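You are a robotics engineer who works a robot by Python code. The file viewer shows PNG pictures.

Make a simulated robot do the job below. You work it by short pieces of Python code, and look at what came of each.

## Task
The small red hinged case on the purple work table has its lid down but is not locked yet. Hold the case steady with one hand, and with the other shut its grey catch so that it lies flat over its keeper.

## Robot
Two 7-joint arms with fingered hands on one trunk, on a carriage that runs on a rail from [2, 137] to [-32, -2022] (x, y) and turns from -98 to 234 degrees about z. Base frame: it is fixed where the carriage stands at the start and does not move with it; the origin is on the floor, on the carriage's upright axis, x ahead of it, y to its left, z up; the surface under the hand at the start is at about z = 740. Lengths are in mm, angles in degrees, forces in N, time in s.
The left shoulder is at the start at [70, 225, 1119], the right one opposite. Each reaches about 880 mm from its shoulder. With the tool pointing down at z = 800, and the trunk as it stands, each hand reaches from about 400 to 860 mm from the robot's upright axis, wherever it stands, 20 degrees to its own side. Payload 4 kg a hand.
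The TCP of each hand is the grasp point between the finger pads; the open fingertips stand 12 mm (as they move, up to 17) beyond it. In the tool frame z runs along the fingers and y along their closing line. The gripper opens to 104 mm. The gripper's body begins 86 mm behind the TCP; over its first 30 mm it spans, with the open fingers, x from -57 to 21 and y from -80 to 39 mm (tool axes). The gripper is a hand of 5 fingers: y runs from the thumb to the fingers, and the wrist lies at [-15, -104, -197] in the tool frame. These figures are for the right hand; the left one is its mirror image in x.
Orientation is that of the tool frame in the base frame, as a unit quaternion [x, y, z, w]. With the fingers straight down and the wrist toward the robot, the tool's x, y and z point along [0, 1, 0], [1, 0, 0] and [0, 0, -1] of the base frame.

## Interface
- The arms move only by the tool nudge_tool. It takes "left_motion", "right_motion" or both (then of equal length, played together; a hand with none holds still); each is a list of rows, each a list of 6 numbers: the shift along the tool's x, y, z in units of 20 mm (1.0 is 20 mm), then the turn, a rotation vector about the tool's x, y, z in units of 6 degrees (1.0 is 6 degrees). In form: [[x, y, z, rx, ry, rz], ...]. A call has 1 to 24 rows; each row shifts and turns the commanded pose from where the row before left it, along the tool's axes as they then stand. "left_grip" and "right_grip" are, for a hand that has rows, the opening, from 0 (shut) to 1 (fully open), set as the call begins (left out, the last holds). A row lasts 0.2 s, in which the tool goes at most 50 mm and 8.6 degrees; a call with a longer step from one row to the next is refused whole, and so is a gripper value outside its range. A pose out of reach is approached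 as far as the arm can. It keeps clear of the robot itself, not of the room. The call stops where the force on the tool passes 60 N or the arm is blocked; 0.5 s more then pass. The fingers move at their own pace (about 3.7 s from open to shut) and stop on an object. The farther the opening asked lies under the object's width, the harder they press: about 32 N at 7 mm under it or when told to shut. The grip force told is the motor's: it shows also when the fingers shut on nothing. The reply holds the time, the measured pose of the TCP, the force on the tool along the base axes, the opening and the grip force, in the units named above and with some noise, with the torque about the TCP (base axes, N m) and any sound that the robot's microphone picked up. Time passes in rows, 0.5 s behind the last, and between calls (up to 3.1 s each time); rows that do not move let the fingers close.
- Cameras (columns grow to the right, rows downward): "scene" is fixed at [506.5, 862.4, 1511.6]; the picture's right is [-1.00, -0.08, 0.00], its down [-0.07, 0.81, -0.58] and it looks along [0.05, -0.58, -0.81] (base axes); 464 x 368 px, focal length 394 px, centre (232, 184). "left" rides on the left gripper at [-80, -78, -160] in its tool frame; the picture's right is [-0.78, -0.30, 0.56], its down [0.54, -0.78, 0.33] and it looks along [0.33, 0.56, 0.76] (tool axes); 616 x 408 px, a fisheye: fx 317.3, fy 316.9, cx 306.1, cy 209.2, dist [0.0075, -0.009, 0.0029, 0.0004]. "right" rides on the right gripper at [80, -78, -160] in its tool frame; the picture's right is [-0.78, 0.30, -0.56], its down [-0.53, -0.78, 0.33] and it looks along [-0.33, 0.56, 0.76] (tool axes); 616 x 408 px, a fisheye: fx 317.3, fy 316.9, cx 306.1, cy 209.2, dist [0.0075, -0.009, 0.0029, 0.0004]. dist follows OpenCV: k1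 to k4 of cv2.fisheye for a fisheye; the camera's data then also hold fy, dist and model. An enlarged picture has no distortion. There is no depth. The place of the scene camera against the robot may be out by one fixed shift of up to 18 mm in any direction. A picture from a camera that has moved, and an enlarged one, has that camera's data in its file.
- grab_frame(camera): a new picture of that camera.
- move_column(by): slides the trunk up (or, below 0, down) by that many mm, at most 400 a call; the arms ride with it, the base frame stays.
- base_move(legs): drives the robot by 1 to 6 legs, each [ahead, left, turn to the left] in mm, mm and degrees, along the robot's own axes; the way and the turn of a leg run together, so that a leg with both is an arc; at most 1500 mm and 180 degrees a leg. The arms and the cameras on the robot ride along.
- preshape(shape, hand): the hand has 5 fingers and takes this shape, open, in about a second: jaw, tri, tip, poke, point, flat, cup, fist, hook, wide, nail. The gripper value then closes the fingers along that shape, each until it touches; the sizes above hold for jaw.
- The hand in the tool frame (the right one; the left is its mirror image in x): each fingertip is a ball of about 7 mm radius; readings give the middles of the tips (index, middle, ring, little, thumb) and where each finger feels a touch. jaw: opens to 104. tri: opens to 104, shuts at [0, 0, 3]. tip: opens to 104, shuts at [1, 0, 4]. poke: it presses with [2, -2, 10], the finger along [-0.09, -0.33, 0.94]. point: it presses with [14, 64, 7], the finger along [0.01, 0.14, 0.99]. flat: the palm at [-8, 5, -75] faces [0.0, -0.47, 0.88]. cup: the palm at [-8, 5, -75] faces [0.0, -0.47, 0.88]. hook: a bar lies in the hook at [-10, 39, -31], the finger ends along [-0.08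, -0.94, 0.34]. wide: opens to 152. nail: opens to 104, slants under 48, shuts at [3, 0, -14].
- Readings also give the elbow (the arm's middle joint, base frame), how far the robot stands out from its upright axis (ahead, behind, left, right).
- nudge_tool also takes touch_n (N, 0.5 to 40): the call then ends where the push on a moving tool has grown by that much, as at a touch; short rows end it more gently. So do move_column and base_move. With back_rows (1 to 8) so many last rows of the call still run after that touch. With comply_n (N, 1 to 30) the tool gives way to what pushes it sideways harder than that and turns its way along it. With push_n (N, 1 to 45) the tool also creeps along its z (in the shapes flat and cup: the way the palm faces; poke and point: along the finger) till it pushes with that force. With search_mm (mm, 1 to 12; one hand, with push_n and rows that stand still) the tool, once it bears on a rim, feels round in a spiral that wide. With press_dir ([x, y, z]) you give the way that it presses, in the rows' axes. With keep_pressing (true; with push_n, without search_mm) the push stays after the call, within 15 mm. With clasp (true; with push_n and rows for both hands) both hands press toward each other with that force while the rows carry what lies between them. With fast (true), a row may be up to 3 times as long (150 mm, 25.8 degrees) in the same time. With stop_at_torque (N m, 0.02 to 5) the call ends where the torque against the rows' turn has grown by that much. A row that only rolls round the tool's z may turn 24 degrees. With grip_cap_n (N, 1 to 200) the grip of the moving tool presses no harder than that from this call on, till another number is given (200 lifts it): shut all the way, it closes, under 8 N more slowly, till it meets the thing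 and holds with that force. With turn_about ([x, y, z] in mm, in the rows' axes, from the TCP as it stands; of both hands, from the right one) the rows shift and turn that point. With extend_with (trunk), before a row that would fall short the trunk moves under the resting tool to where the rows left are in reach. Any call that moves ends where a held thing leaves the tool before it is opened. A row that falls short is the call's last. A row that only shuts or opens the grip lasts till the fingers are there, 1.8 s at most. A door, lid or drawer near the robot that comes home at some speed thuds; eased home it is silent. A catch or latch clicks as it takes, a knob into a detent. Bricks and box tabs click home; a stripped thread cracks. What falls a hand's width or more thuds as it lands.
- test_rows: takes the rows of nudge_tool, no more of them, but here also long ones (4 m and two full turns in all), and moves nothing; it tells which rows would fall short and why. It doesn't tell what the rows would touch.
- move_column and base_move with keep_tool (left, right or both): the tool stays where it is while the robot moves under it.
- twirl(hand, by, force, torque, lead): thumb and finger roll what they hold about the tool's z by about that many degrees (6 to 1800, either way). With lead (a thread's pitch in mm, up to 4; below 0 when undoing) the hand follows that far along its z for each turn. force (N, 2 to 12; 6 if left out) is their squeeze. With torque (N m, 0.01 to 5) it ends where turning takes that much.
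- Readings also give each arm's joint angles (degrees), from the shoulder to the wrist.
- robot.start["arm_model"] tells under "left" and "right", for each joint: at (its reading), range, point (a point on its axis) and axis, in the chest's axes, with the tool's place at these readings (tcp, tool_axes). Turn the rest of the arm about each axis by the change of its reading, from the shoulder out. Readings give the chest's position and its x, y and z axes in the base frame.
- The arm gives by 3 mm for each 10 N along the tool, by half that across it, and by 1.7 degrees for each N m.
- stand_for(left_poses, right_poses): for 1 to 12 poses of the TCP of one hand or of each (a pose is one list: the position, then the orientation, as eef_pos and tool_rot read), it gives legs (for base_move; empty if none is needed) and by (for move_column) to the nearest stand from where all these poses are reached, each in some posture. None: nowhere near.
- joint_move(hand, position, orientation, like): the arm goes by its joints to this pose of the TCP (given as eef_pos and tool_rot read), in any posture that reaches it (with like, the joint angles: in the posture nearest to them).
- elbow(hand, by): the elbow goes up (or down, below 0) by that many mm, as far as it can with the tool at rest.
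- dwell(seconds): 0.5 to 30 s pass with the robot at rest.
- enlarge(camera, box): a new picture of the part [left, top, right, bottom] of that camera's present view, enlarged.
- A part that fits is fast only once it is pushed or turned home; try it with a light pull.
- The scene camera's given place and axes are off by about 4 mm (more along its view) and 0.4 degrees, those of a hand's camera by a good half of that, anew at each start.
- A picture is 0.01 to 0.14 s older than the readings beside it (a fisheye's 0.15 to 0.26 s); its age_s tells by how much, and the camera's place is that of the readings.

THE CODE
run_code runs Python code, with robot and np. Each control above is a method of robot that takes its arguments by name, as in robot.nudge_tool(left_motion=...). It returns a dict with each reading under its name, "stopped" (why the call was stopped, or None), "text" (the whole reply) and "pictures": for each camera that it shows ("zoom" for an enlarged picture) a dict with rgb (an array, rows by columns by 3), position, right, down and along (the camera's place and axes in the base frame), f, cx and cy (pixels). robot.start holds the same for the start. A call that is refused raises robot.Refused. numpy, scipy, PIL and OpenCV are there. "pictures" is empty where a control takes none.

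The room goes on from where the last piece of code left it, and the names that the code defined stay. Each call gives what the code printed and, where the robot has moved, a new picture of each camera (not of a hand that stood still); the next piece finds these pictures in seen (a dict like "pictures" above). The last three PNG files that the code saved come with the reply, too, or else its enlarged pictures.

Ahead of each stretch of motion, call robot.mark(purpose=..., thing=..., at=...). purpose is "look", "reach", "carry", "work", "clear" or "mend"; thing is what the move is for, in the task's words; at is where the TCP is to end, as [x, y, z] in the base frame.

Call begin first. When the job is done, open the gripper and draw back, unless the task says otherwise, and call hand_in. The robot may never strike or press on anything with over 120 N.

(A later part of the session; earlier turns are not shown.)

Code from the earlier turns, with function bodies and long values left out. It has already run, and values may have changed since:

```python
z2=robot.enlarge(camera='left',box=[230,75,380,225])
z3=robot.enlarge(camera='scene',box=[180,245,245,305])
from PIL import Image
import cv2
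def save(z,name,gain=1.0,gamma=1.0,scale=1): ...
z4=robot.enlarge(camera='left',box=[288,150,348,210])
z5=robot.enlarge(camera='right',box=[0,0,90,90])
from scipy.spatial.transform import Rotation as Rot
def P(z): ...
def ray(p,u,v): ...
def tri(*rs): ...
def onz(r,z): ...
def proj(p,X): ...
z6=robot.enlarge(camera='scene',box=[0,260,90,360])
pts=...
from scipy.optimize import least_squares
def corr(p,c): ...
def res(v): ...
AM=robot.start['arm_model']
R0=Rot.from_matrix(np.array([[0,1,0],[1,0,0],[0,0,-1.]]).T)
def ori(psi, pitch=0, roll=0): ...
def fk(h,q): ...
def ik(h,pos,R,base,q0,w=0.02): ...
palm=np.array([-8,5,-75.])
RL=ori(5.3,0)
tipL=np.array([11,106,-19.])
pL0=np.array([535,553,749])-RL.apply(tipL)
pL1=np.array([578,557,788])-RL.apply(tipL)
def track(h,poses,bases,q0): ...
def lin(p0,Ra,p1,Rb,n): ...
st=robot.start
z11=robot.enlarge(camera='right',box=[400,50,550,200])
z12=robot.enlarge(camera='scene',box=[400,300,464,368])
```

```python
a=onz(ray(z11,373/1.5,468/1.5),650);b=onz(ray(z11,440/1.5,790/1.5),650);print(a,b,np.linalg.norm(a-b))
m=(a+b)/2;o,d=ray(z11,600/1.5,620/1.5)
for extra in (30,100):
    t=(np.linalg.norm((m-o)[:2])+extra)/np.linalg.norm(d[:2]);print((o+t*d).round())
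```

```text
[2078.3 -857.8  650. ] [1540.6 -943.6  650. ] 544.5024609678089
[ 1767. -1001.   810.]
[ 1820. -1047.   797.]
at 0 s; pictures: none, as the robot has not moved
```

```python
robot.mark(purpose='reach',thing='small red hinged case',at=[447,405,962])
r=robot.base_move(legs=[[30,128,25]])
print(r['stopped'],r['robot x, y, heading'])
if not r['stopped']:
    r=robot.preshape(shape='flat',hand='right')
    r=robot.preshape(shape='flat',hand='left')
print(r['text'])
```

```text
None [4.7, 129.1, 25.6]
clock: 3.9
left_eef_pos: [105.5, 746.4, 981.4]
left_tool_rot: [0.533, 0.846, 0.0, 0.0]
left_wrist_force: [0.4, -0.4, 0.0]
left_moment: [0.0, -0.04, 0.03]
left_gripper_width: 0.2
left_finger_force: 0.0
left_shape: flat
left_fingertips: [[-11.5, 91.9, -18.9], [11.0, 104.6, -18.4], [32.0, 95.7, -20.7], [53.6, 72.9, -33.4], [-47.8, 51.2, -44.2]]
left_joint angles: [-30.7, 60.8, 65.0, 121.3, 78.1, -91.0, 4.3]
left_elbow: [-227.1, 609.0, 984.1]
right_eef_pos: [443.3, 405.0, 961.3]
right_tool_rot: [0.534, 0.846, 0.0, 0.0]
right_wrist_force: [-0.1, -0.3, 1.6]
right_moment: [-0.03, 0.04, 0.02]
right_gripper_width: 0.0
right_finger_force: 0.1
right_shape: flat
right_fingertips: [[10.9, 93.5, -20.7], [-9.8, 105.9, -20.2], [-33.1, 97.7, -23.7], [-55.6, 73.1, -34.2], [40.0, 55.8, -46.8]]
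right_joint angles: [101.1, 12.1, -94.7, 104.2, -117.1, 86.9, -86.0]
right_elbow: [483.4, 55.0, 1181.2]
trunk travel left (down, up): [-614.0, 326.0]
robot x, y, heading: [4.7, 129.3, 25.6]
stands out: [634.0, 1170.0, 597.0, 2180.0]
chest position: [1.4, 129.8, 1118.6]
chest axes: [[0.902, 0.4317, 0.0], [-0.4317, 0.902, 0.0], [0.0, 0.0, 1.0]]
at 4 s; pictures: scene, right, left
```

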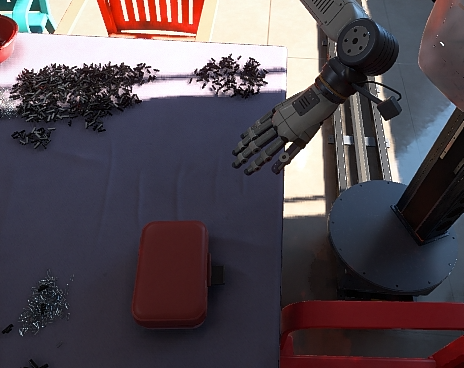

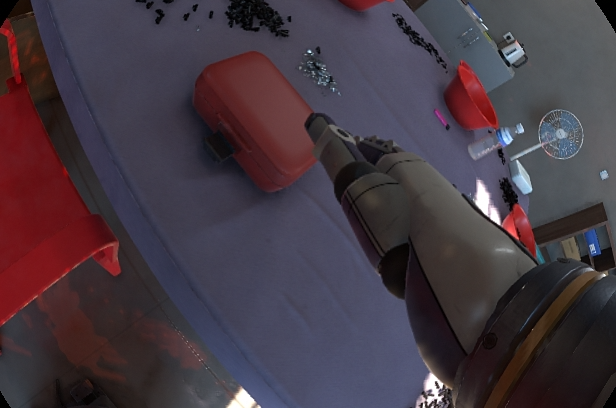

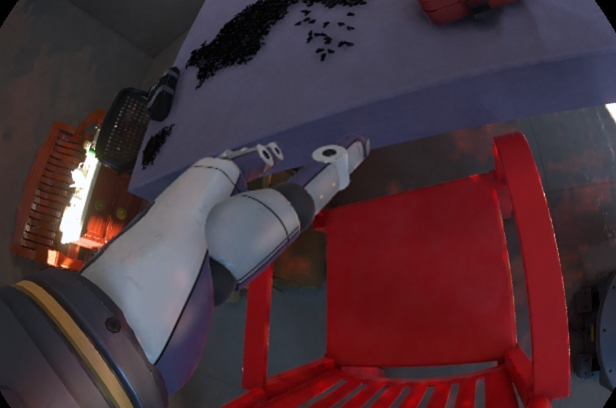

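```python
g=robot.grab_frame(camera='right');print(g['text'])
z13=robot.enlarge(camera='right',box=[190,110,255,175])
z14=robot.enlarge(camera='left',box=[450,0,510,40])
z15=robot.enlarge(camera='scene',box=[215,70,345,185])
save(z13,'a.png',1.8,0.7,1.5); save(z14,'b.png',1.8,0.7,1.5);save(z15,'c.png',1.5,0.7,2)
for z in (z13,z14):
    print({a:(b if a!='rgb' else b.shape) for a,b in z['pictures']['zoom'].items()})
```

```text
taken
{'position': array([ 337.9,  445.4, 1120.4]), 'right': array([ 0.6023, -0.5721,  0.5567]), 'down': array([-0.4698, -0.8179, -0.3323]), 'along': array([ 0.6455, -0.0614, -0.7614]), 'f': 2297.9, 'cx': 950.5, 'cy': 823.2, 'age_s': 0.193, 'rgb': (616, 616, 3)}
{'position': array([  70.9,  639.1, 1141.8]), 'right': array([ 0.0675, -0.8276, -0.5572]), 'down': array([-0.9315,  0.1477, -0.3325]), 'along': array([ 0.3575,  0.5415, -0.7608]), 'f': 1661.2, 'cx': -904.2, 'cy': 1620.7, 'age_s': 0.17, 'rgb': (616, 616, 3)}
at 4 s; pictures: a.png, b.png, c.png
```

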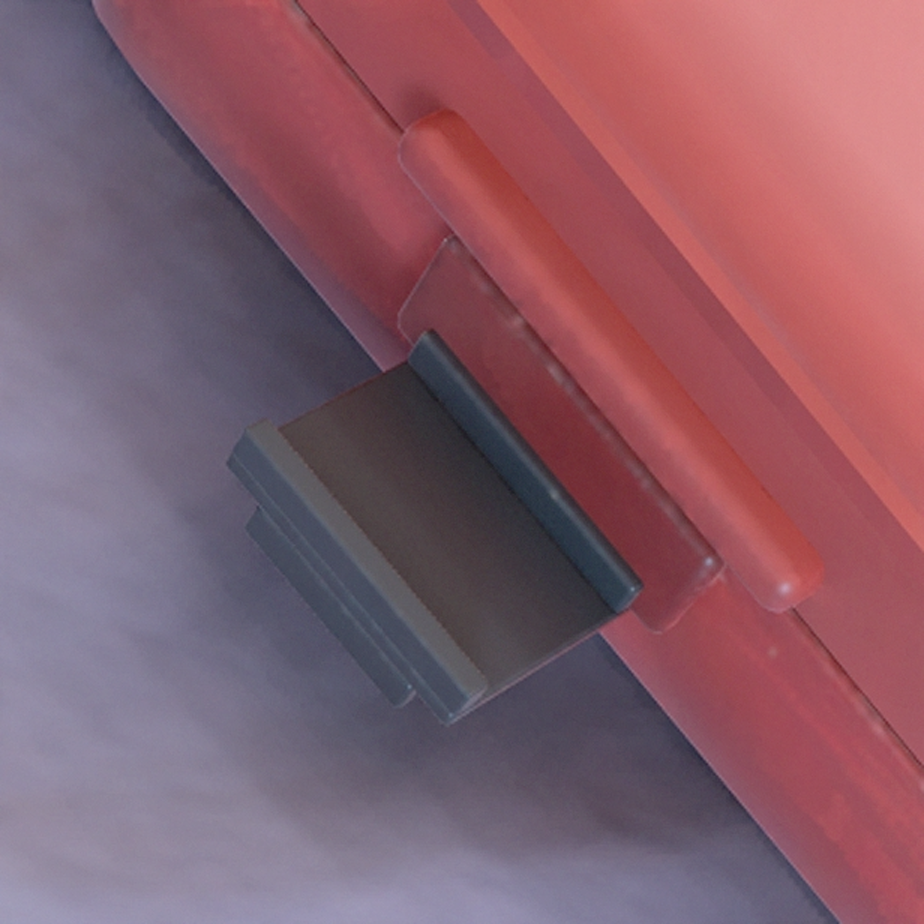

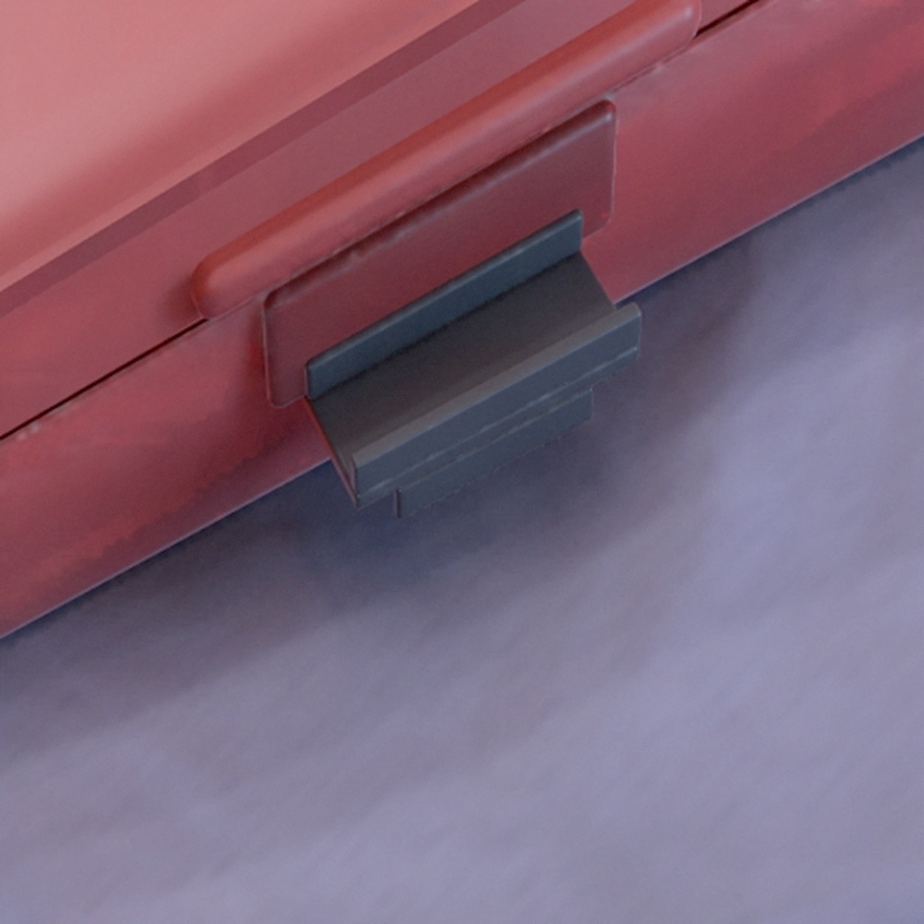

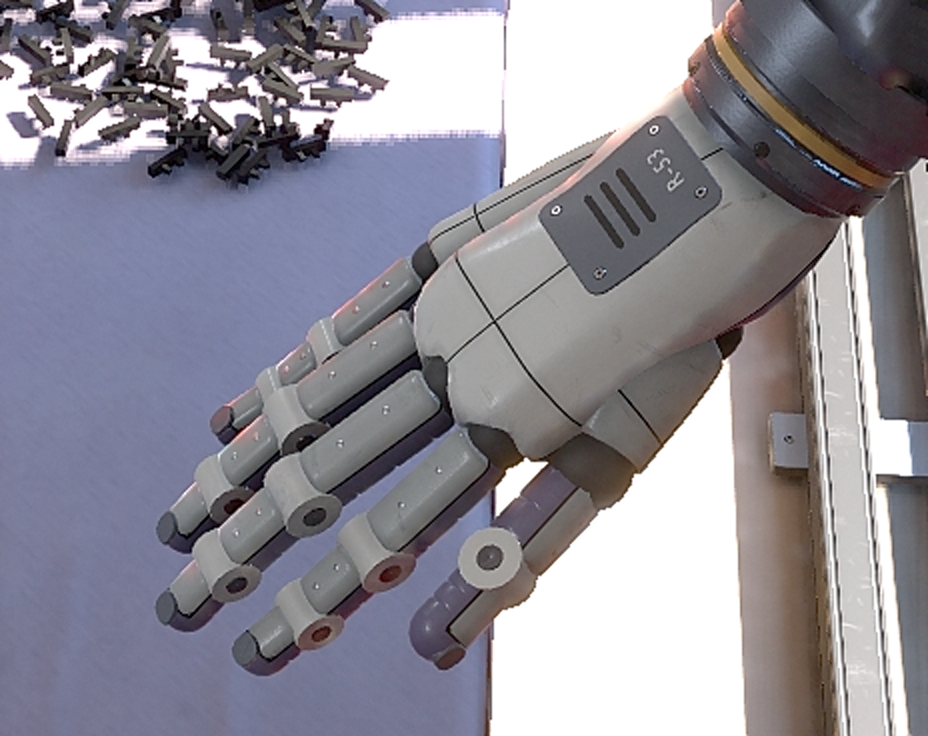

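```python
# views: z4 (left,start) z3 (scene) z13 (right) z14 (left)
F={'tipbot-y':{4:(670,560),3:(617,258),13:(449,725),14:(640,357)},
   'tipbot+y':{4:(458,731),3:(616,486),13:(226,463),14:(358,508)},
   'lipin-y':{4:(636,522),3:(593,241),13:(486,683),14:(632,303)},
   'lipin+y':{4:(424,695),3:(593,467),13:(265,418),14:(351,455)},
   'root-y':{4:(578,420),3:(450,256),13:(617,611),14:(581,251)},
   'root+y':{4:(377,592),3:(444,484),13:(409,362),14:(310,401)},
   'rib-y':{4:(659,600),13:(399,709),14:(592,417)},
   'rib+y':{4:(512,721),13:(245,529),14:(399,518)},
   'bartop-y':{4:(556,397),13:(642,586),14:(580,209)},
   'bartop+y':{4:(350,569),13:(429,330),14:(306,361)},
   'platetop-y':{4:(530,325),13:(720,560),14:(612,101)},
   'platetop+y':{13:(452,238),14:(267,293)},
   'keeper-y':{4:(545,262),13:(790,588),14:(690,8),3:(438,104)},
   'keeper+y':{13:(412,138),14:(203,275),3:(434,500)}}
V={4:(z4,1.5,0),3:(z3,2,2),13:(z13,1.5,1),14:(z14,1.5,0)}
def corr2(p,c,ci):
    p=dict(P(p));M=np.array([p['right'],p['down'],p['along']]).T
    R=Rot.from_rotvec(M@np.radians(c[3:]));p['position']=p['position']+M@c[:3]
    for k in ('right','down','along'): p[k]=R.apply(np.array(p[k]))
    return p
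obs=[];X0=[];names=[]
for k,(l,r_,s_) in pts.items():
    i=len(X0);X0.append(onz(ray(z2,*l),741));names.append(k)
    obs+=[(i,0,z2,l),(i,1,z5,r_),(i,2,z6,(s_[0]/2,s_[1]/2))]
for k,d in F.items():
    i=len(X0);names.append(k)
    t=tri(*[ray(V[v][0],u[0]/V[v][1],u[1]/V[v][1]) for v,u in d.items() if v!=3]);X0.append(t[0]);print(k,t)
    obs+=[(i,V[v][2],V[v][0],(u[0]/V[v][1],u[1]/V[v][1])) for v,u in d.items()]
def res(v):
    c=v[:18].reshape(3,6);X=v[18:].reshape(-1,3);r=[];cache={}
    for i,ci,z,uv in obs:
        if id(z) not in cache: cache[id(z)]=corr2(z,c[ci],ci)
        o,d=ray(cache[id(z)],*uv); r+=list(np.cross(X[i]-o,d)/1.0)
    r+=list(c[0]/[1.5,1.5,1.5,.2,.2,.2])+list(c[1]/[1.5,1.5,1.5,.2,.2,.2])+list(c[2]/[8,8,8,.3,.3,.3])
    r+=[(X[i,2]-741)/5 for i in (0,2,3)]
    return r
s=least_squares(res,np.r_[np.zeros(18),np.ravel(X0)])
C=s.x[:18].reshape(3,6);print(C.round(2),s.cost)
XF=dict(zip(names,s.x[18:].reshape(-1,3)))
for n,x in XF.items():print(n,x.round(1))
```

```text
tipbot-y (array([563.8, 538.1, 755.6]), [1.9, 2.0, 0.5])
tipbot+y (array([559.9, 577.8, 755.4]), [1.7, 1.9, 0.5])
lipin-y (array([567.3, 538.6, 762.8]), [1.8, 1.8, 0.3])
lipin+y (array([563.2, 578. , 763.1]), [1.8, 1.9, 0.3])
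root-y (array([592.5, 541.2, 757.5]), [1.8, 2.0, 0.5])
root+y (array([588.4, 580.5, 757.5]), [2.1, 2.1, 0.3])
rib-y (array([563.8, 544.1, 748.7]), [1.7, 1.8, 0.4])
rib+y (array([560.5, 571.7, 749.3]), [1.8, 1.8, 0.3])
bartop-y (array([593.5, 541.1, 763.8]), [1.9, 1.9, 0.3])
bartop+y (array([589.1, 580.6, 764.5]), [1.9, 1.8, 0.2])
platetop-y (array([596.4, 536.5, 776.6]), [1.9, 1.6, 0.3])
platetop+y (array([592. , 585.3, 778.2]), [0.2, 0.2])
keeper-y (array([595.4, 527.5, 786.1]), [1.5, 1.7, 0.5])
keeper+y (array([588.1, 594.2, 788.9]), [0.3, 0.3])
[[ -0.1   -0.09  -0.68   0.16  -0.08   0.17]
 [ -0.61   0.46  -0.15  -0.07  -0.08  -0.3 ]
 [-10.34   0.84  -5.61  -0.09  -0.19   0.28]] 10.566224196463677
staple [859.  709.9 739.2]
blk [966.1 691.2 743.2]
s2 [929.4 569.6 740.1]
s3 [877.6 579.4 739.6]
tipbot-y [561.7 537.1 758.1]
tipbot+y [558.1 576.6 757.7]
lipin-y [565.3 537.6 765.1]
lipin+y [561.5 576.8 765.3]
root-y [589.5 540.1 760.7]
root+y [586.  579.3 760.1]
rib-y [561.9 543.2 751.1]
rib+y [558.5 570.7 751.7]
bartop-y [591.1 540.1 766.2]
bartop+y [586.7 579.4 767.1]
platetop-y [594.  535.6 779.1]
platetop+y [587.5 584.  781.3]
keeper-y [591.7 526.4 789.6]
keeper+y [584.5 593.2 791.2]
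at 4 s; pictures: none, as the robot has not moved
```

```python
def pose(r,h): return np.array(r[h+'_eef_pos'],float),Rot.from_quat(r[h+'_tool_rot'])
def rows(p,R,poses):
    out=[]
    for p1,R1 in poses:
        out.append([float(x) for x in np.r_[R.inv().apply(np.array(p1)-p)/20,np.degrees((R.inv()*R1).as_rotvec())/6]]);p,R=np.array(p1),R1
    return out
def ease(p0,Ra,p1,Rb,n,ctrl=None):
    rv=(Rb*Ra.inv()).as_rotvec();o=[];p0=np.array(p0,float);p1=np.array(p1,float)
    c=(p0+p1)/2 if ctrl is None else np.array(ctrl,float)
    for s in np.linspace(0,1,n+1)[1:]:
        t=0.3*s+0.7*(3*s*s-2*s**3)
        o.append(((1-t)**2*p0+2*t*(1-t)*c+t*t*p1,Rot.from_rotvec(rv*t)*Ra))
    return o
last=r
pl,Rl=pose(last,'left');pr,Rr=pose(last,'right')
tipL=np.array([11,104.6,-18.4]);RL=ori(5.5,0);RR=ori(65,29)
pR=np.array([637,477,820])-RR.apply(palm)
pLa=np.array([525,553.5,775])-RL.apply(tipL)
print(pR,pLa)
for dz in (0,100):
    wl=ease(pl,Rl,pLa+[0,0,dz],RL,16,ctrl=[330,590,940]);wr=ease(pr,Rr,pR+[0,0,25+dz],RR,16,ctrl=[600,480,900])
    print(robot.test_rows(left_motion=rows(pl,Rl,wl),right_motion=rows(pr,Rr,wr))['text'])
wl=ease(pl,Rl,pLa,RL,16,ctrl=[330,590,940])+[(np.array([555,556.5,747])-RL.apply(tipL),RL),(np.array([582,559,786])-ori(5.5,12).apply(tipL),ori(5.5,12))]
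wr=ease(pr,Rr,pR+[0,0,25],RR,16,ctrl=[600,480,900])+[(pR,RR),(pR-[0,0,25],RR)]
t=robot.test_rows(left_motion=rows(pl,Rl,wl),right_motion=rows(pr,Rr,wr));print(t)
```

```text
[643.26809133 509.37157789 751.97947386] [421.93586093 532.5251761  756.6       ]
every row is in reach
left fingertips at the last pose, as now bent (base frame): [[515.0, 529.0, 776.0], [525.0, 552.0, 775.0], [514.0, 572.0, 778.0], [490.0, 592.0, 790.0], [479.0, 488.0, 801.0]]
right fingertips at the last pose, as now bent (base frame): [[664.0, 579.0, 839.0], [688.0, 581.0, 846.0], [704.0, 563.0, 845.0], [714.0, 530.0, 842.0], [619.0, 550.0, 845.0]]
every row is in reach
left fingertips at the last pose, as now bent (base frame): [[515.0, 529.0, 876.0], [525.0, 552.0, 875.0], [514.0, 572.0, 878.0], [490.0, 592.0, 890.0], [479.0, 488.0, 901.0]]
right fingertips at the last pose, as now bent (base frame): [[664.0, 579.0, 939.0], [688.0, 580.0, 945.0], [704.0, 563.0, 945.0], [714.0, 530.0, 942.0], [619.0, 550.0, 945.0]]
{'stopped': None, 'text': 'every row is in reach\nleft fingertips at the last pose, as now bent (base frame): [[572.0, 534.0, 785.0], [582.0, 557.0, 786.0], [570.0, 577.0, 787.0], [544.0, 597.0, 795.0], [531.0, 493.0, 801.0]]\nright fingertips at the last pose, as now bent (base frame): [[664.0, 579.0, 789.0], [688.0, 581.0, 796.0], [704.0, 563.0, 795.0], [714.0, 530.0, 792.0], [619.0, 550.0, 795.0]]', 'every row is in reach': '', 'left fingertips at the last pose, as now bent (base frame)': [[572.0, 534.0, 785.0], [582.0, 557.0, 786.0], [570.0, 577.0, 787.0], [544.0, 597.0, 795.0], [531.0, 493.0, 801.0]], 'right fingertips at the last pose, as now bent (base frame)': [[664.0, 579.0, 789.0], [688.0, 581.0, 796.0], [704.0, 563.0, 795.0], [714.0, 530.0, 792.0], [619.0, 550.0, 795.0]],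 'pictures': {}}
at 4 s; pictures: scene
```

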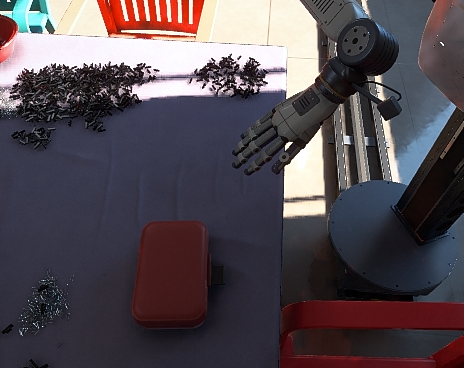

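```python
def show(r,hs=('left','right')):
    print('stopped:',r['stopped'],'t',r['clock'],'chest',r.get('chest position'))
    for h in hs:
        p,R=pose(r,h)
        print(h,p,'F',r[h+'_wrist_force'],'M',r[h+'_moment'],'q',r[h+'_joint angles'],'elbow',r[h+'_elbow'])
        print('   tips tool',r[h+'_fingertips']);print('   tips base',(R.apply(np.array(r[h+'_fingertips']))+p).round(1).tolist())
    known=set(robot.start.keys())
    for k,v in r.items():
        if k not in known: print('  *',k,':',v)
wl=ease(pl,Rl,pLa,RL,16,ctrl=[330,590,940]);wr=ease(pr,Rr,pR+[0,0,22],RR,16,ctrl=[600,480,900])
robot.mark(purpose='reach',thing='small red hinged case',at=[float(x) for x in wr[-1][0]])
r=robot.nudge_tool(left_motion=rows(pl,Rl,wl),right_motion=rows(pr,Rr,wr));last=r
show(r)
```

```text
stopped: None t 8.2 chest [1.5, 129.8, 1118.9]
left [422.6 531.7 757.3] F [-0.2, 0.5, 0.1] M [0.03, -0.02, -0.01] q [29.5, 39.0, -38.7, 107.3, 35.3, -69.7, 22.9] elbow [12.4, 614.0, 891.6]
   tips tool [[-12.3, 96.2, -24.8], [11.2, 106.6, -19.9], [32.4, 98.4, -24.3], [54.6, 74.6, -34.3], [-39.9, 55.9, -47.5]]
   tips base [[519.6, 528.7, 782.0], [527.7, 553.1, 777.1], [517.5, 573.4, 781.5], [491.7, 593.2, 791.6], [482.1, 497.3, 804.7]]
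right [643.2 510.7 776. ] F [0.7, -0.4, -0.3] M [0.01, 0.0, 0.01] q [71.4, 10.9, -98.3, 55.1, -157.1, 8.1, -118.8] elbow [470.4, 54.7, 1006.2]
   tips tool [[11.6, 92.9, -20.3], [-9.8, 105.9, -20.2], [-33.1, 97.7, -23.7], [-55.2, 75.3, -34.0], [40.0, 55.8, -46.8]]
   tips base [[662.8, 580.4, 838.7], [687.0, 581.7, 844.9], [704.4, 563.9, 844.0], [714.1, 532.2, 842.2], [618.0, 551.3, 844.0]]
  * left joints allow a turn about the tool's z of : [190.0, -100.0]
  * right joints allow a turn about the tool's z of : [10.0, -40.0]
at 8 s; pictures: scene, right, left
```

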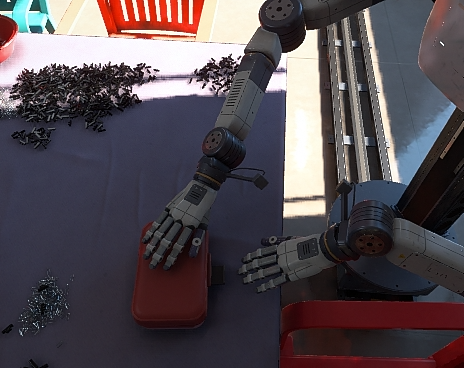

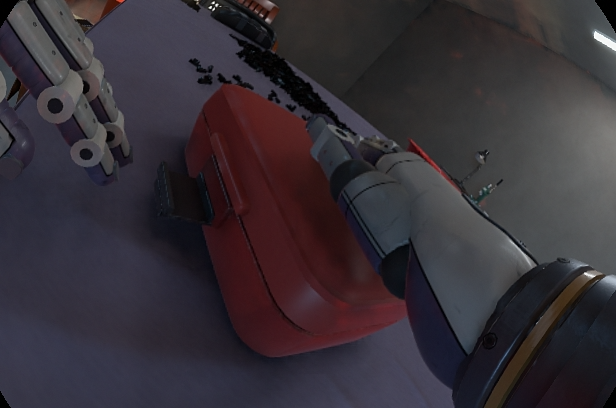

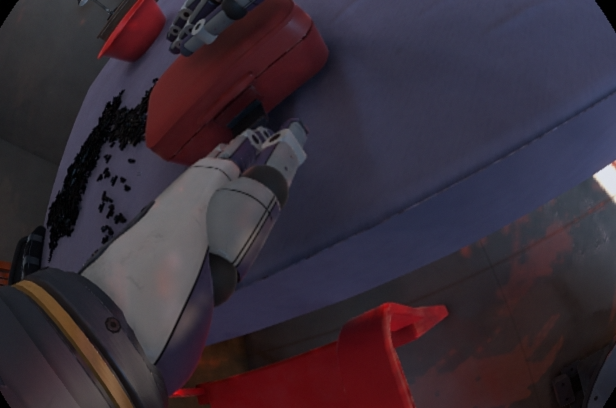

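```python
pr,Rr=pose(last,'right')
robot.mark(purpose='work',thing='small red hinged case',at=[643,510,742])
w=[(pr-[0,0,d],Rr) for d in (5,10,15,19,22,25,27,29,31,33,35,37,39,41)]
r=robot.nudge_tool(right_motion=rows(pr,Rr,w),touch_n=4);show(r,('right',))
if r['stopped']:
    r=robot.nudge_tool(right_motion=[[0]*6]*5,push_n=16,keep_pressing=True);show(r)
last=r
z16=robot.enlarge(camera='right',box=[70,110,270,290]);save(z16,'a.png',1.8,0.7,1.5)
```

```text
stopped: stopped in row 7 (right hand): the force on the tool changed by as much as was asked; the commanded pose now lies on the row's line, as far along as the tool got t 10.1 chest [1.0, 129.1, 1120.4]
right [644.5 510.4 756.6] F [0.0, -0.4, 0.6] M [-0.05, 0.02, 0.02] q [67.1, 9.6, -93.0, 51.3, -148.3, 6.9, -133.7] elbow [457.3, 59.0, 986.8]
   tips tool [[12.1, 94.8, -23.3], [-9.8, 105.9, -20.2], [-33.1, 97.7, -23.7], [-55.3, 75.7, -35.5], [41.4, 56.2, -47.1]]
   tips base [[663.9, 580.4, 822.9], [688.5, 581.3, 825.5], [705.9, 563.4, 824.6], [715.4, 531.4, 824.3], [618.2, 551.8, 825.0]]
  * right_touch : [None, None, None, None, [21.3, 0.7, -67.1]]
  * right joints allow a turn about the tool's z of : [10.0, -40.0]
  * stopped in row 7 (right hand) : the force on the tool changed by as much as was asked; the commanded pose now lies on the row's line, as far along as the tool got
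stopped: None t 11.6 chest [-0.9, 127.9, 1120.3]
left [421.4 531.8 758.9] F [-0.5, 0.6, 0.2] M [0.01, -0.04, 0.0] q [29.4, 39.0, -38.7, 107.2, 35.2, -69.6, 22.9] elbow [10.0, 610.3, 892.4]
   tips tool [[-12.3, 96.2, -24.8], [11.2, 106.6, -19.9], [32.4, 98.4, -24.3], [55.6, 74.9, -35.5], [-39.9, 55.9, -47.5]]
   tips base [[518.3, 528.9, 783.7], [526.4, 553.3, 778.8], [516.2, 573.6, 783.3], [490.5, 594.3, 794.6], [480.9, 497.4, 806.3]]
right [641.  509.4 754. ] F [-0.5, 0.4, 15.3] M [-0.28, 0.47, 0.01] q [67.5, 9.1, -94.5, 50.2, -146.9, 5.9, -133.1] elbow [459.7, 60.2, 991.0]
   tips tool [[11.7, 95.6, -23.1], [-9.8, 105.9, -20.2], [-32.6, 97.9, -23.5], [-55.2, 75.0, -35.6], [41.4, 56.2, -47.1]]
   tips base [[662.0, 579.8, 820.4], [685.9, 580.1, 822.6], [702.9, 562.6, 821.3], [712.4, 529.6, 820.6], [615.6, 550.6, 822.9]]
  * left_mean force : [-0.01, -0.06, -0.16]
  * right_mean force : [1.44, 0.5, 11.75]
  * right_still pressing with : 16
  * right_touch : [None, None, None, None, [20.6, 1.5, -69.2]]
  * right joints allow a turn about the tool's z of : [10.0, -40.0]
at 12 s; pictures: scene, right, a.png
```

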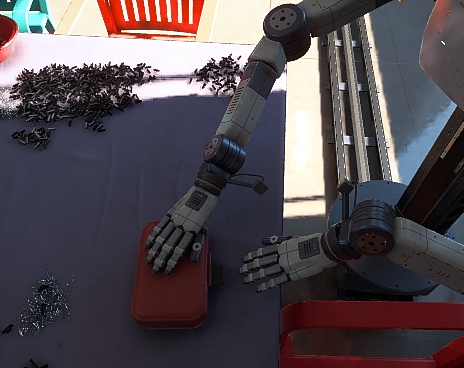

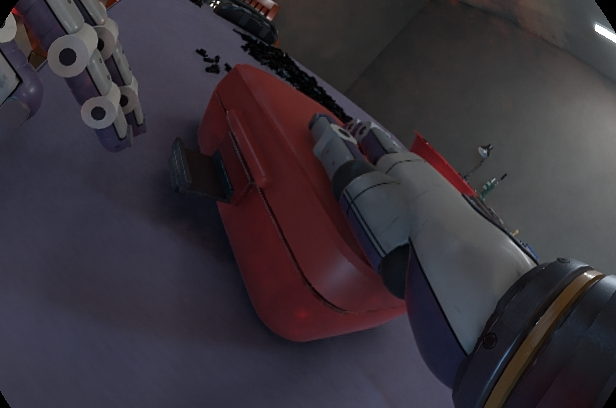

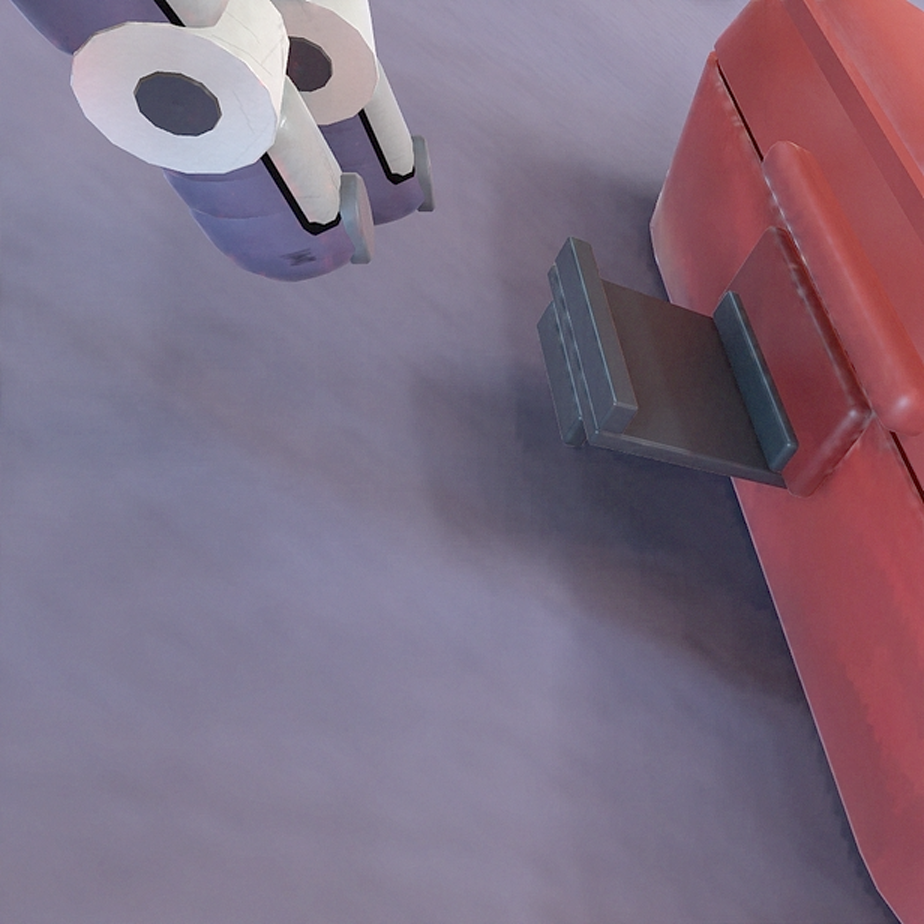

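```python
pr,Rr=pose(last,'right');print('contact',pr+Rr.apply([20.6,1.5,-69.2]), (Rr*RR.inv()).as_rotvec(degrees=True))
Z16=corr2(z16,C[1],1)
m16={'tipbot-y':(590,446),'tipbot+y':(547,272),'lipin-y':(637,406),'lipin+y':(590,243),'rib-y':(563,443),'rib+y':(536,325),'bartop-y':(796,447),'bartop+y':(731,290),'platetop-y':(866,415),'platetop+y':(774,226),'keeper-y':(902,405)}
for k,u in m16.items():
    rs=[ray(corr2(V[v][0],C[V[v][2]],0),q[0]/V[v][1],q[1]/V[v][1]) for v,q in F[k].items()]
    print(k,XF[k].round(1),(proj(Z16,XF[k])[0]*1.5).round(),u,tri(*(rs+[ray(Z16,u[0]/1.5,u[1]/1.5)]*3))[0])
pl,Rl=pose(last,'left');print('tips px',(proj(Z16,Rl.apply(np.array(last['left_fingertips']))+pl)*1.5).round())
print('bottom edge',[onz(ray(Z16,u/1.5,v/1.5),740) for u,v in [(733,485),(858,850),(668,295)]])
z17=robot.enlarge(camera='left',box=[130,0,340,170]);save(z17,'a.png',1.6,0.7,1.5)
z18=robot.enlarge(camera='right',box=[220,50,450,350]);save(z18,'b.png',1.6,0.7,1.5)
z19=robot.enlarge(camera='scene',box=[120,190,290,340]);save(z19,'c.png',1.6,0.7,2)
```

```text
contact [609.47343543 488.81497056 815.62452668] [ 0.12130829  0.74896547 -0.09994504]
tipbot-y [561.7 537.1 758.1] [590. 460.] (590, 446) [560.9 537.4 759.6]
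tipbot+y [558.1 576.6 757.7] [550. 292.] (547, 272) [556.7 576.8 760.1]
lipin-y [565.3 537.6 765.1] [637. 431.] (637, 406) [563.8 538.1 767.8]
lipin+y [561.5 576.8 765.3] [592. 264.] (590, 243) [560.  577.  767.8]
rib-y [561.9 543.2 751.1] [567. 465.] (563, 443) [559.6 543.1 754.4]
rib+y [558.5 570.7 751.7] [538. 342.] (536, 325) [556.8 570.4 754.3]
bartop-y [591.1 540.1 766.2] [796. 465.] (796, 447) [589.1 540.  769.1]
bartop+y [586.7 579.4 767.1] [735. 306.] (731, 290) [584.5 579.  769.6]
platetop-y [594.  535.6 779.1] [862. 432.] (866, 415) [592.3 535.4 781.8]
platetop+y [587.5 584.  781.3] [776. 232.] (774, 226) [586.7 583.9 782.2]
keeper-y [591.7 526.4 789.6] [905. 418.] (902, 405) [590.7 526.7 790.9]
tips px [[ 287.  218.]
 [ 372.  171.]
 [ 304.   25.]
 [ 103. -248.]
 [-471. -109.]]
bottom edge [array([599.1, 564.5, 740. ]), array([606.7, 489. , 740. ]), array([593.2, 622.3, 740. ])]
at 12 s; pictures: a.png, b.png, c.png
```

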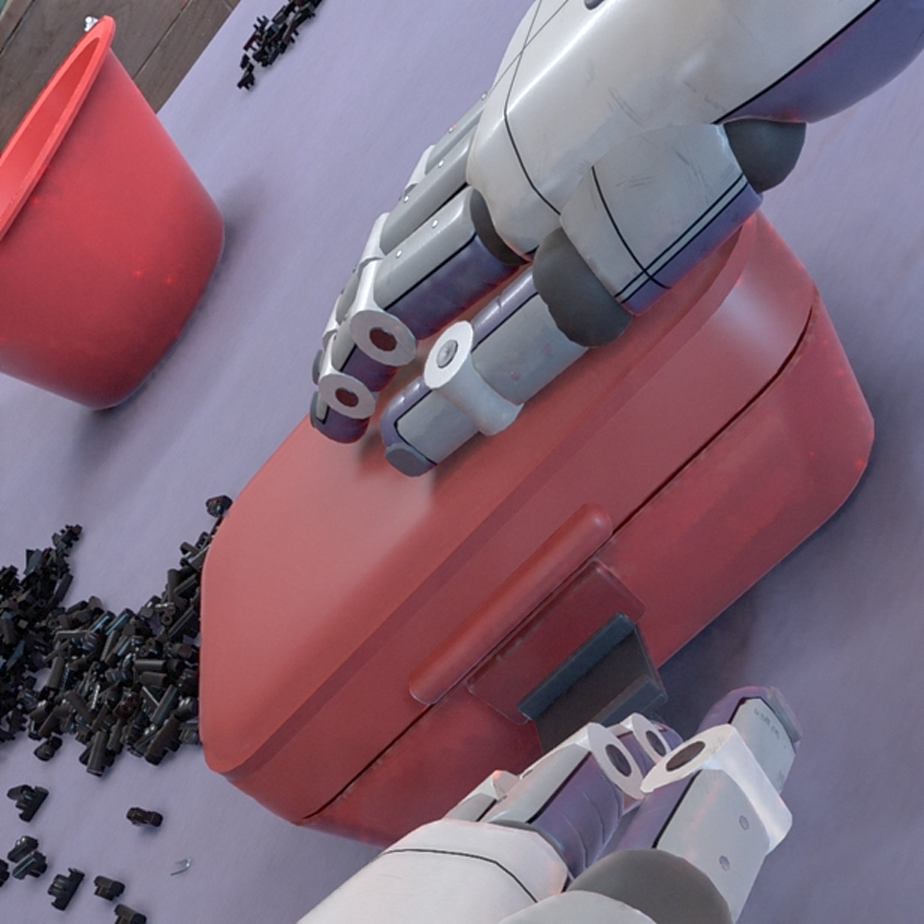

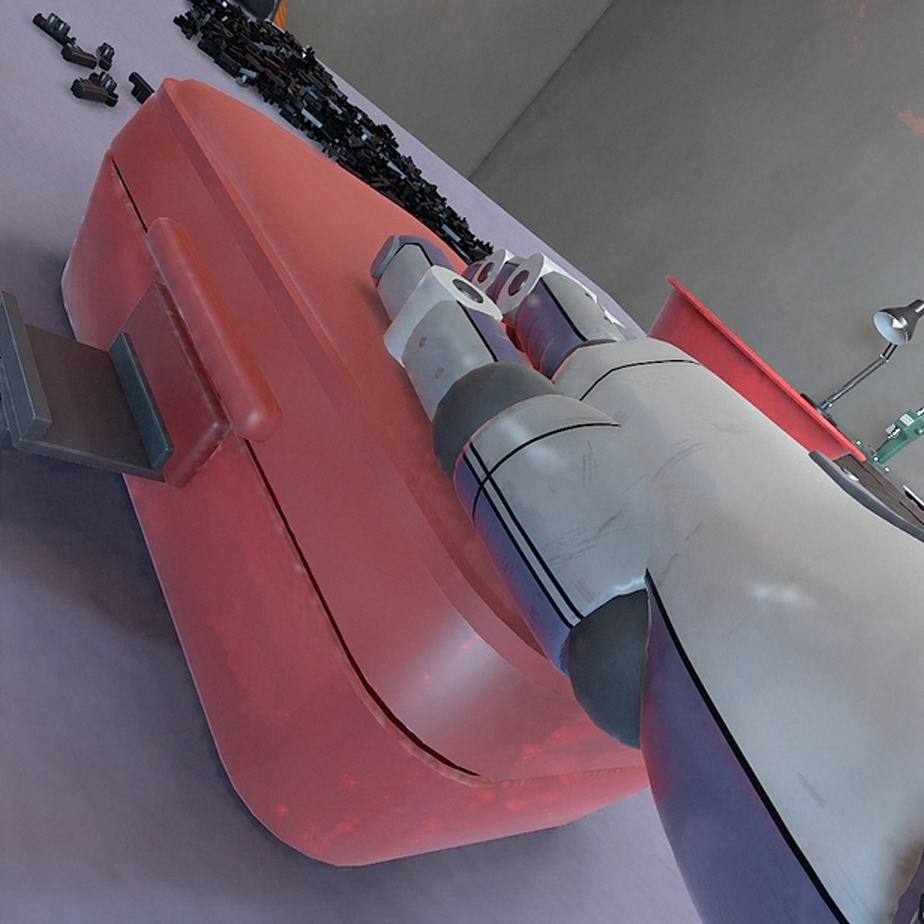

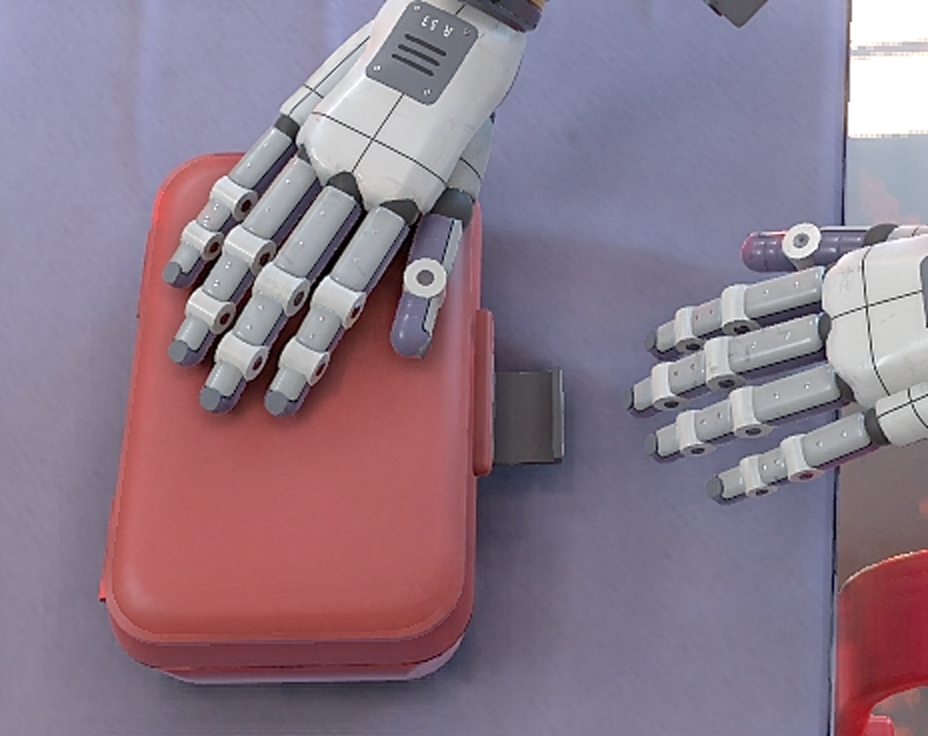

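```python
robot.mark(purpose='work',thing='small red hinged case',at=[640,507,752])
r=robot.nudge_tool(right_motion=[[0,0,0,0.125,0,0]]*4+[[0]*6]*2,push_n=18,keep_pressing=True,turn_about=[20.6,1.5,-69.2]);show(r);last=r
z20=robot.enlarge(camera='right',box=[70,100,270,280]);save(z20,'a.png',1.8,0.7,1.5)
```

```text
stopped: None t 13.5 chest [-1.3, 127.4, 1120.4]
left [421.  531.1 758.1] F [0.6, -0.2, -0.9] M [0.01, 0.04, 0.0] q [29.4, 39.0, -38.6, 107.3, 35.2, -69.6, 22.9] elbow [10.0, 610.3, 892.4]
   tips tool [[-12.3, 96.2, -24.8], [11.2, 106.6, -19.9], [32.4, 98.4, -24.3], [55.0, 76.1, -36.3], [-39.9, 55.9, -47.5]]
   tips base [[517.9, 528.2, 782.9], [526.0, 552.6, 778.0], [515.8, 572.9, 782.5], [491.4, 593.2, 794.6], [480.5, 496.7, 805.5]]
right [642.  509.8 752.8] F [1.6, 0.3, 19.2] M [0.41, 0.03, 0.08] q [69.3, 8.7, -97.8, 50.0, -144.4, 6.3, -132.6] elbow [461.0, 66.7, 997.2]
   tips tool [[11.9, 96.3, -25.0], [-10.7, 106.7, -20.0], [-32.0, 98.0, -23.6], [-54.2, 75.1, -36.1], [40.5, 56.6, -46.3]]
   tips base [[662.9, 581.5, 819.6], [688.3, 582.4, 819.8], [703.6, 564.8, 818.9], [712.6, 531.8, 819.2], [617.9, 552.9, 820.3]]
  * left_mean force : [0.03, -0.03, 0.3]
  * right_mean force : [-1.22, -1.6, 17.6]
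  * right_still pressing with : 18
  * right_touch : [[11.9, 93.8, -19.8], [-10.8, 103.4, -14.7], [-32.1, 94.9, -18.9], [-54.2, 72.6, -30.3], [22.7, 1.5, -67.4]]
  * right joints allow a turn about the tool's z of : [10.0, -40.0]
at 13 s; pictures: scene, right, a.png
```

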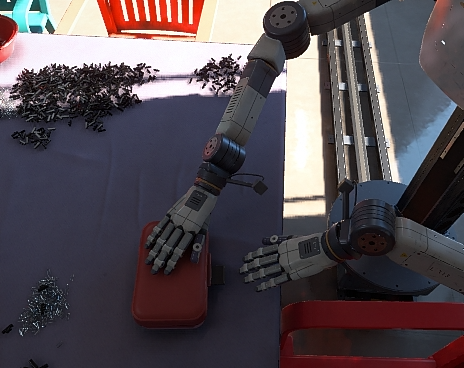

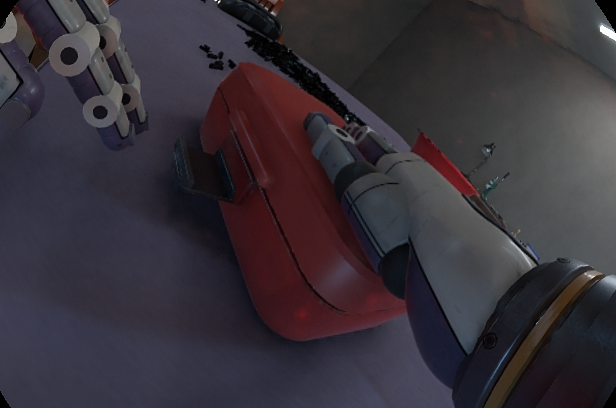

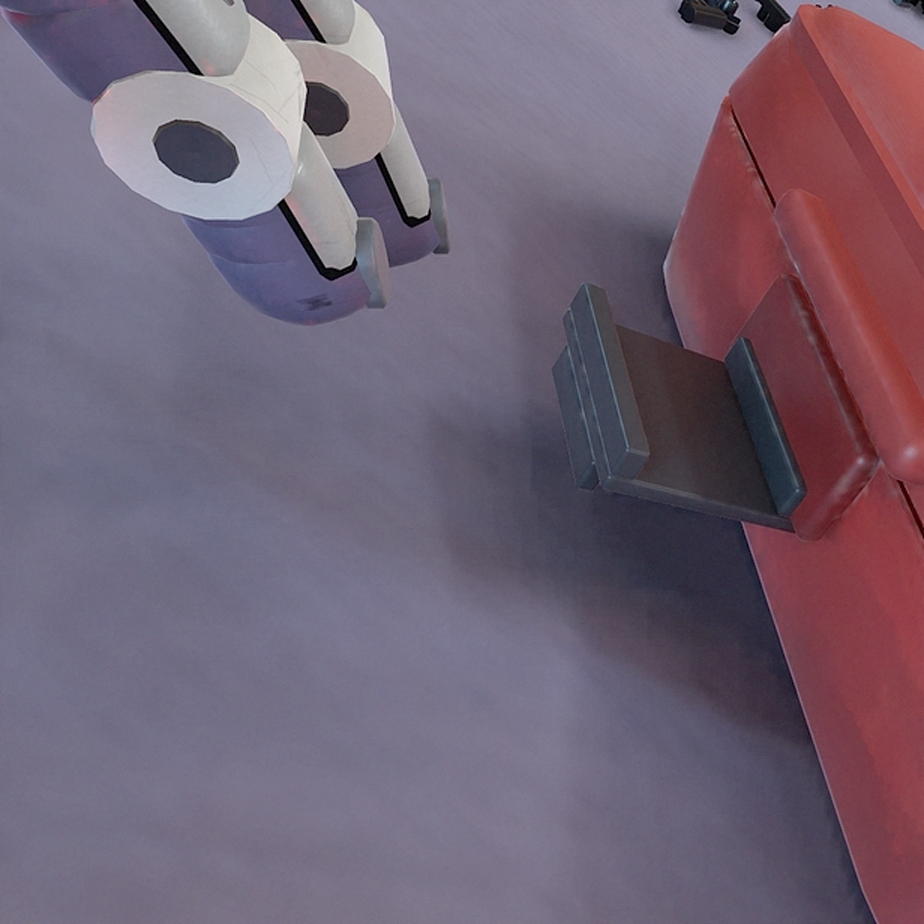

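```python
H=np.array([587.5,559.7,0]);fw=np.array([np.cos(np.radians(5.5)),np.sin(np.radians(5.5)),0]);lf=np.array([-fw[1],fw[0],0])
tipL=np.array([11.2,106.6,-19.9])
def TP(s,z,lat=0,R=None):
    R=R or RL
    return (H+s*fw+lat*lf+[0,0,z]-R.apply(tipL),R)
def tipsz(r):
    p,R=pose(r,'left');t=p+R.apply(r['left_fingertips'][1]);return np.round([(t-H)@fw,t[2],(t-H)@lf],1)
pl,Rl=pose(last,'left');print(tipsz(last))
w=ease(pl,Rl,*TP(-41,749.5),9,ctrl=TP(-55,752)[0])
robot.mark(purpose='reach',thing='grey catch',at=[float(x) for x in w[-1][0]])
r=robot.nudge_tool(left_motion=rows(pl,Rl,w),touch_n=3);show(r);last=r;print(tipsz(r))
z21=robot.enlarge(camera='right',box=[120,115,260,245]);save(z21,'a.png',1.9,0.65,1.5)
```

```text
[-61.9 778.   -1.2]
stopped: None t 16.6 chest [-1.2, 127.6, 1120.3]
left [444.3 534.7 729.1] F [0.5, 0.0, 0.3] M [0.0, 0.03, 0.0] q [30.2, 35.6, -40.3, 99.9, 33.6, -65.4, 20.6] elbow [29.3, 598.4, 882.8]
   tips tool [[-12.3, 96.2, -24.8], [11.2, 106.6, -19.9], [32.4, 98.4, -24.3], [55.0, 76.1, -36.3], [-39.9, 55.9, -47.5]]
   tips base [[541.2, 531.8, 753.9], [549.3, 556.2, 749.0], [539.1, 576.5, 753.5], [514.7, 596.8, 765.6], [503.8, 500.3, 776.5]]
right [641.9 509.9 752.6] F [-0.4, -1.0, 18.9] M [0.37, -0.11, -0.02] q [69.2, 8.7, -97.7, 50.0, -144.5, 6.3, -132.6] elbow [460.4, 67.7, 995.9]
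   tips tool [[13.4, 98.0, -28.9], [-9.6, 106.7, -20.6], [-32.0, 98.0, -23.6], [-55.6, 76.1, -37.0], [42.1, 55.9, -46.2]]
   tips base [[661.1, 581.9, 823.8], [686.8, 582.7, 820.4], [703.2, 564.9, 818.9], [713.8, 531.7, 820.5], [615.9, 553.0, 819.6]]
  * right_still pressing with : 18
  * right_touch : [None, [-10.7, 104.5, -15.1], [-32.2, 94.9, -19.3], [-55.6, 72.3, -31.5], [22.3, 1.9, -68.1]]
  * left joints allow a turn about the tool's z of : [180.0, -110.0]
[-38.4 749.    0.2]
at 17 s; pictures: scene, right, left, a.png
```

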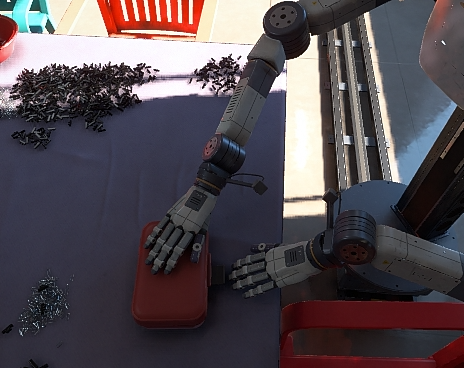

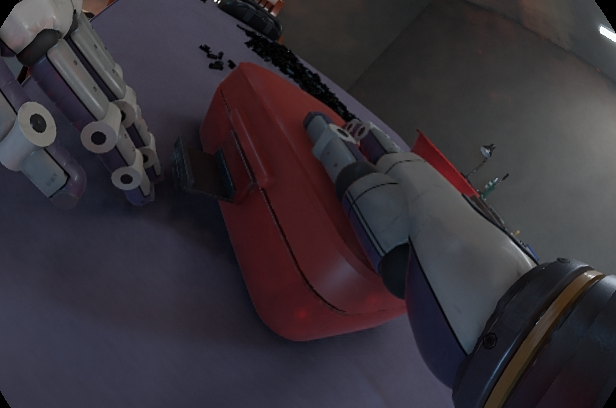

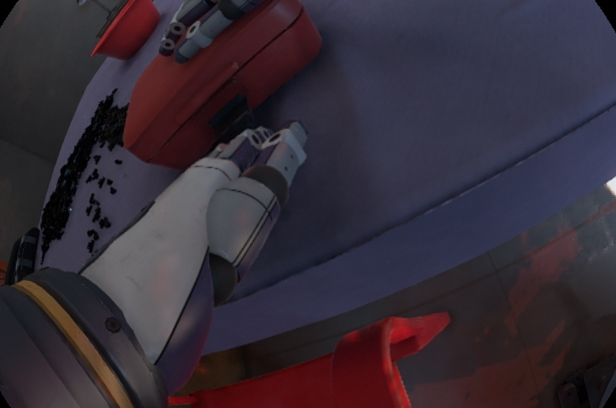

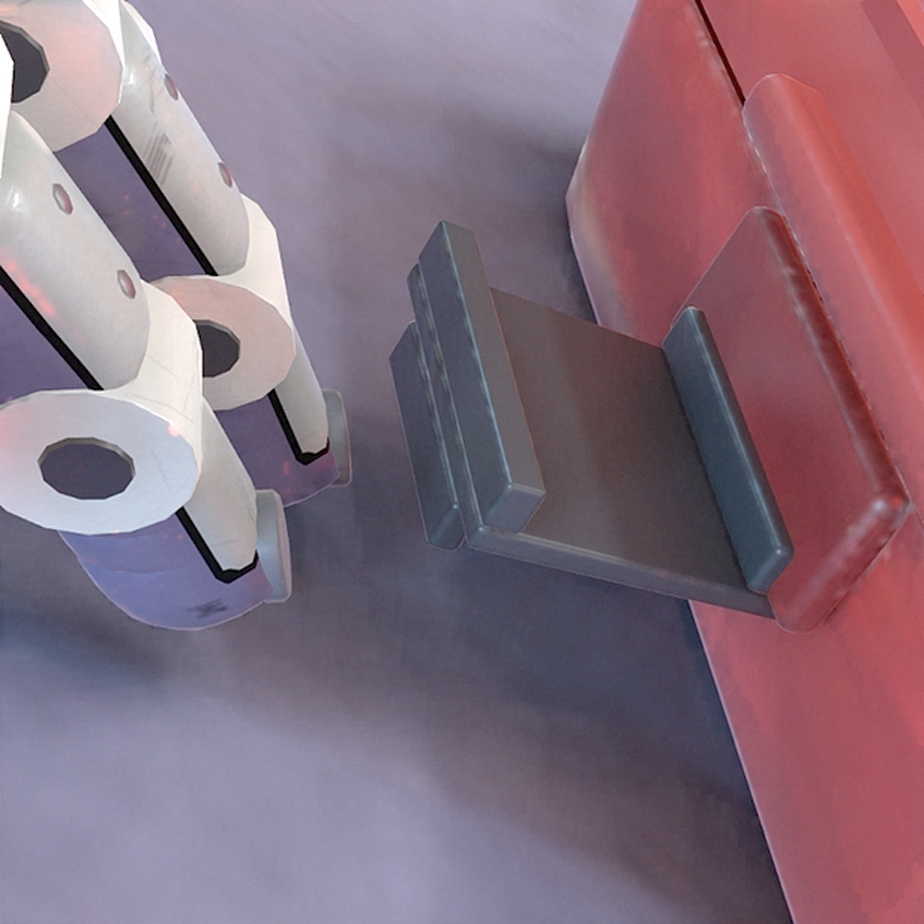

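```python
def onlat(z,u,v,lat,sc=1.5,c=None):
    o,d=ray(corr2(z,C[1] if c is None else c,1),u/sc,v/sc);t=(lat-(o-H)@lf)/(d@lf);X=o+t*d
    return np.round([(X-H)@fw,X[2]],1)
for n,u,lat in [('rib-y',(429,545),-13.8),('rib-y inner',(455,549),-13.8),('rib+y',(390,357),13.8),('tipbot-y',(470,546),-19.8),('tipbot+y',(407,277),19.8),('rootbot-y',(775,618),-19.8),('roottop-y',(762,596),-19.8),('lipin-y',(545,491),-19.8),('nail front',(351,478),-2),('nail top',(335,391),2),('nailtop near',(325,395),-2),('pad',(286,507),0)]:
    print(n,onlat(z21,*u,lat))
def rect(z,name,lat=0,s0=-65,s1=20,z0=730,z1=810,k=10):
    S,Zz=np.meshgrid(np.arange(s0,s1,1/k),np.arange(z1,z0,-1/k))
    X=H+S.reshape(-1,1)*fw+lat*lf+Zz.reshape(-1,1)*[0,0,1]
    uv=proj(corr2(z,C[1],1),X).reshape(S.shape+(2,)).astype(np.float32)
    im=cv2.remap(P(z)['rgb'],uv[...,0],uv[...,1],cv2.INTER_CUBIC)
    im=(np.clip(im/255*1.9,0,1)**0.65*255).astype(np.uint8)
    for s_ in range(-60,s1,10): cv2.line(im,(int((s_-s0)*k),0),(int((s_-s0)*k),im.shape[0]),(255,255,0),1);cv2.putText(im,str(s_),(int((s_-s0)*k)+2,12),0,0.45,(255,255,0))
    for z_ in range(z0+10,z1,10): cv2.line(im,(0,int((z1-z_)*k)),(im.shape[1],int((z1-z_)*k)),(255,255,0),1);cv2.putText(im,str(z_),(2,int((z1-z_)*k)-2),0,0.45,(255,255,0))
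    t=tipsz(last);cv2.circle(im,(int((t[0]-s0)*k),int((z1-t[1])*k)),7*k,(0,255,0),1)
    Image.fromarray(im).save(name)
rect(z21,'a.png')
z22=robot.enlarge(camera='scene',box=[195,245,260,300]);save(z22,'b.png',1.8,0.7,2)
```

```text
rib-y [-27.2 753.8]
rib-y inner [-24.8 754. ]
rib+y [-27.2 753.8]
tipbot-y [-27.  759.9]
tipbot+y [-27.3 759.9]
rootbot-y [  5.7 760. ]
roottop-y [  2.6 762.4]
lipin-y [-24.  768.2]
nail front [-31.3 749.8]
nail top [-35.1 756.4]
nailtop near [-37.3 758.5]
pad [-34.3 742.6]
at 17 s; pictures: a.png, b.png
```

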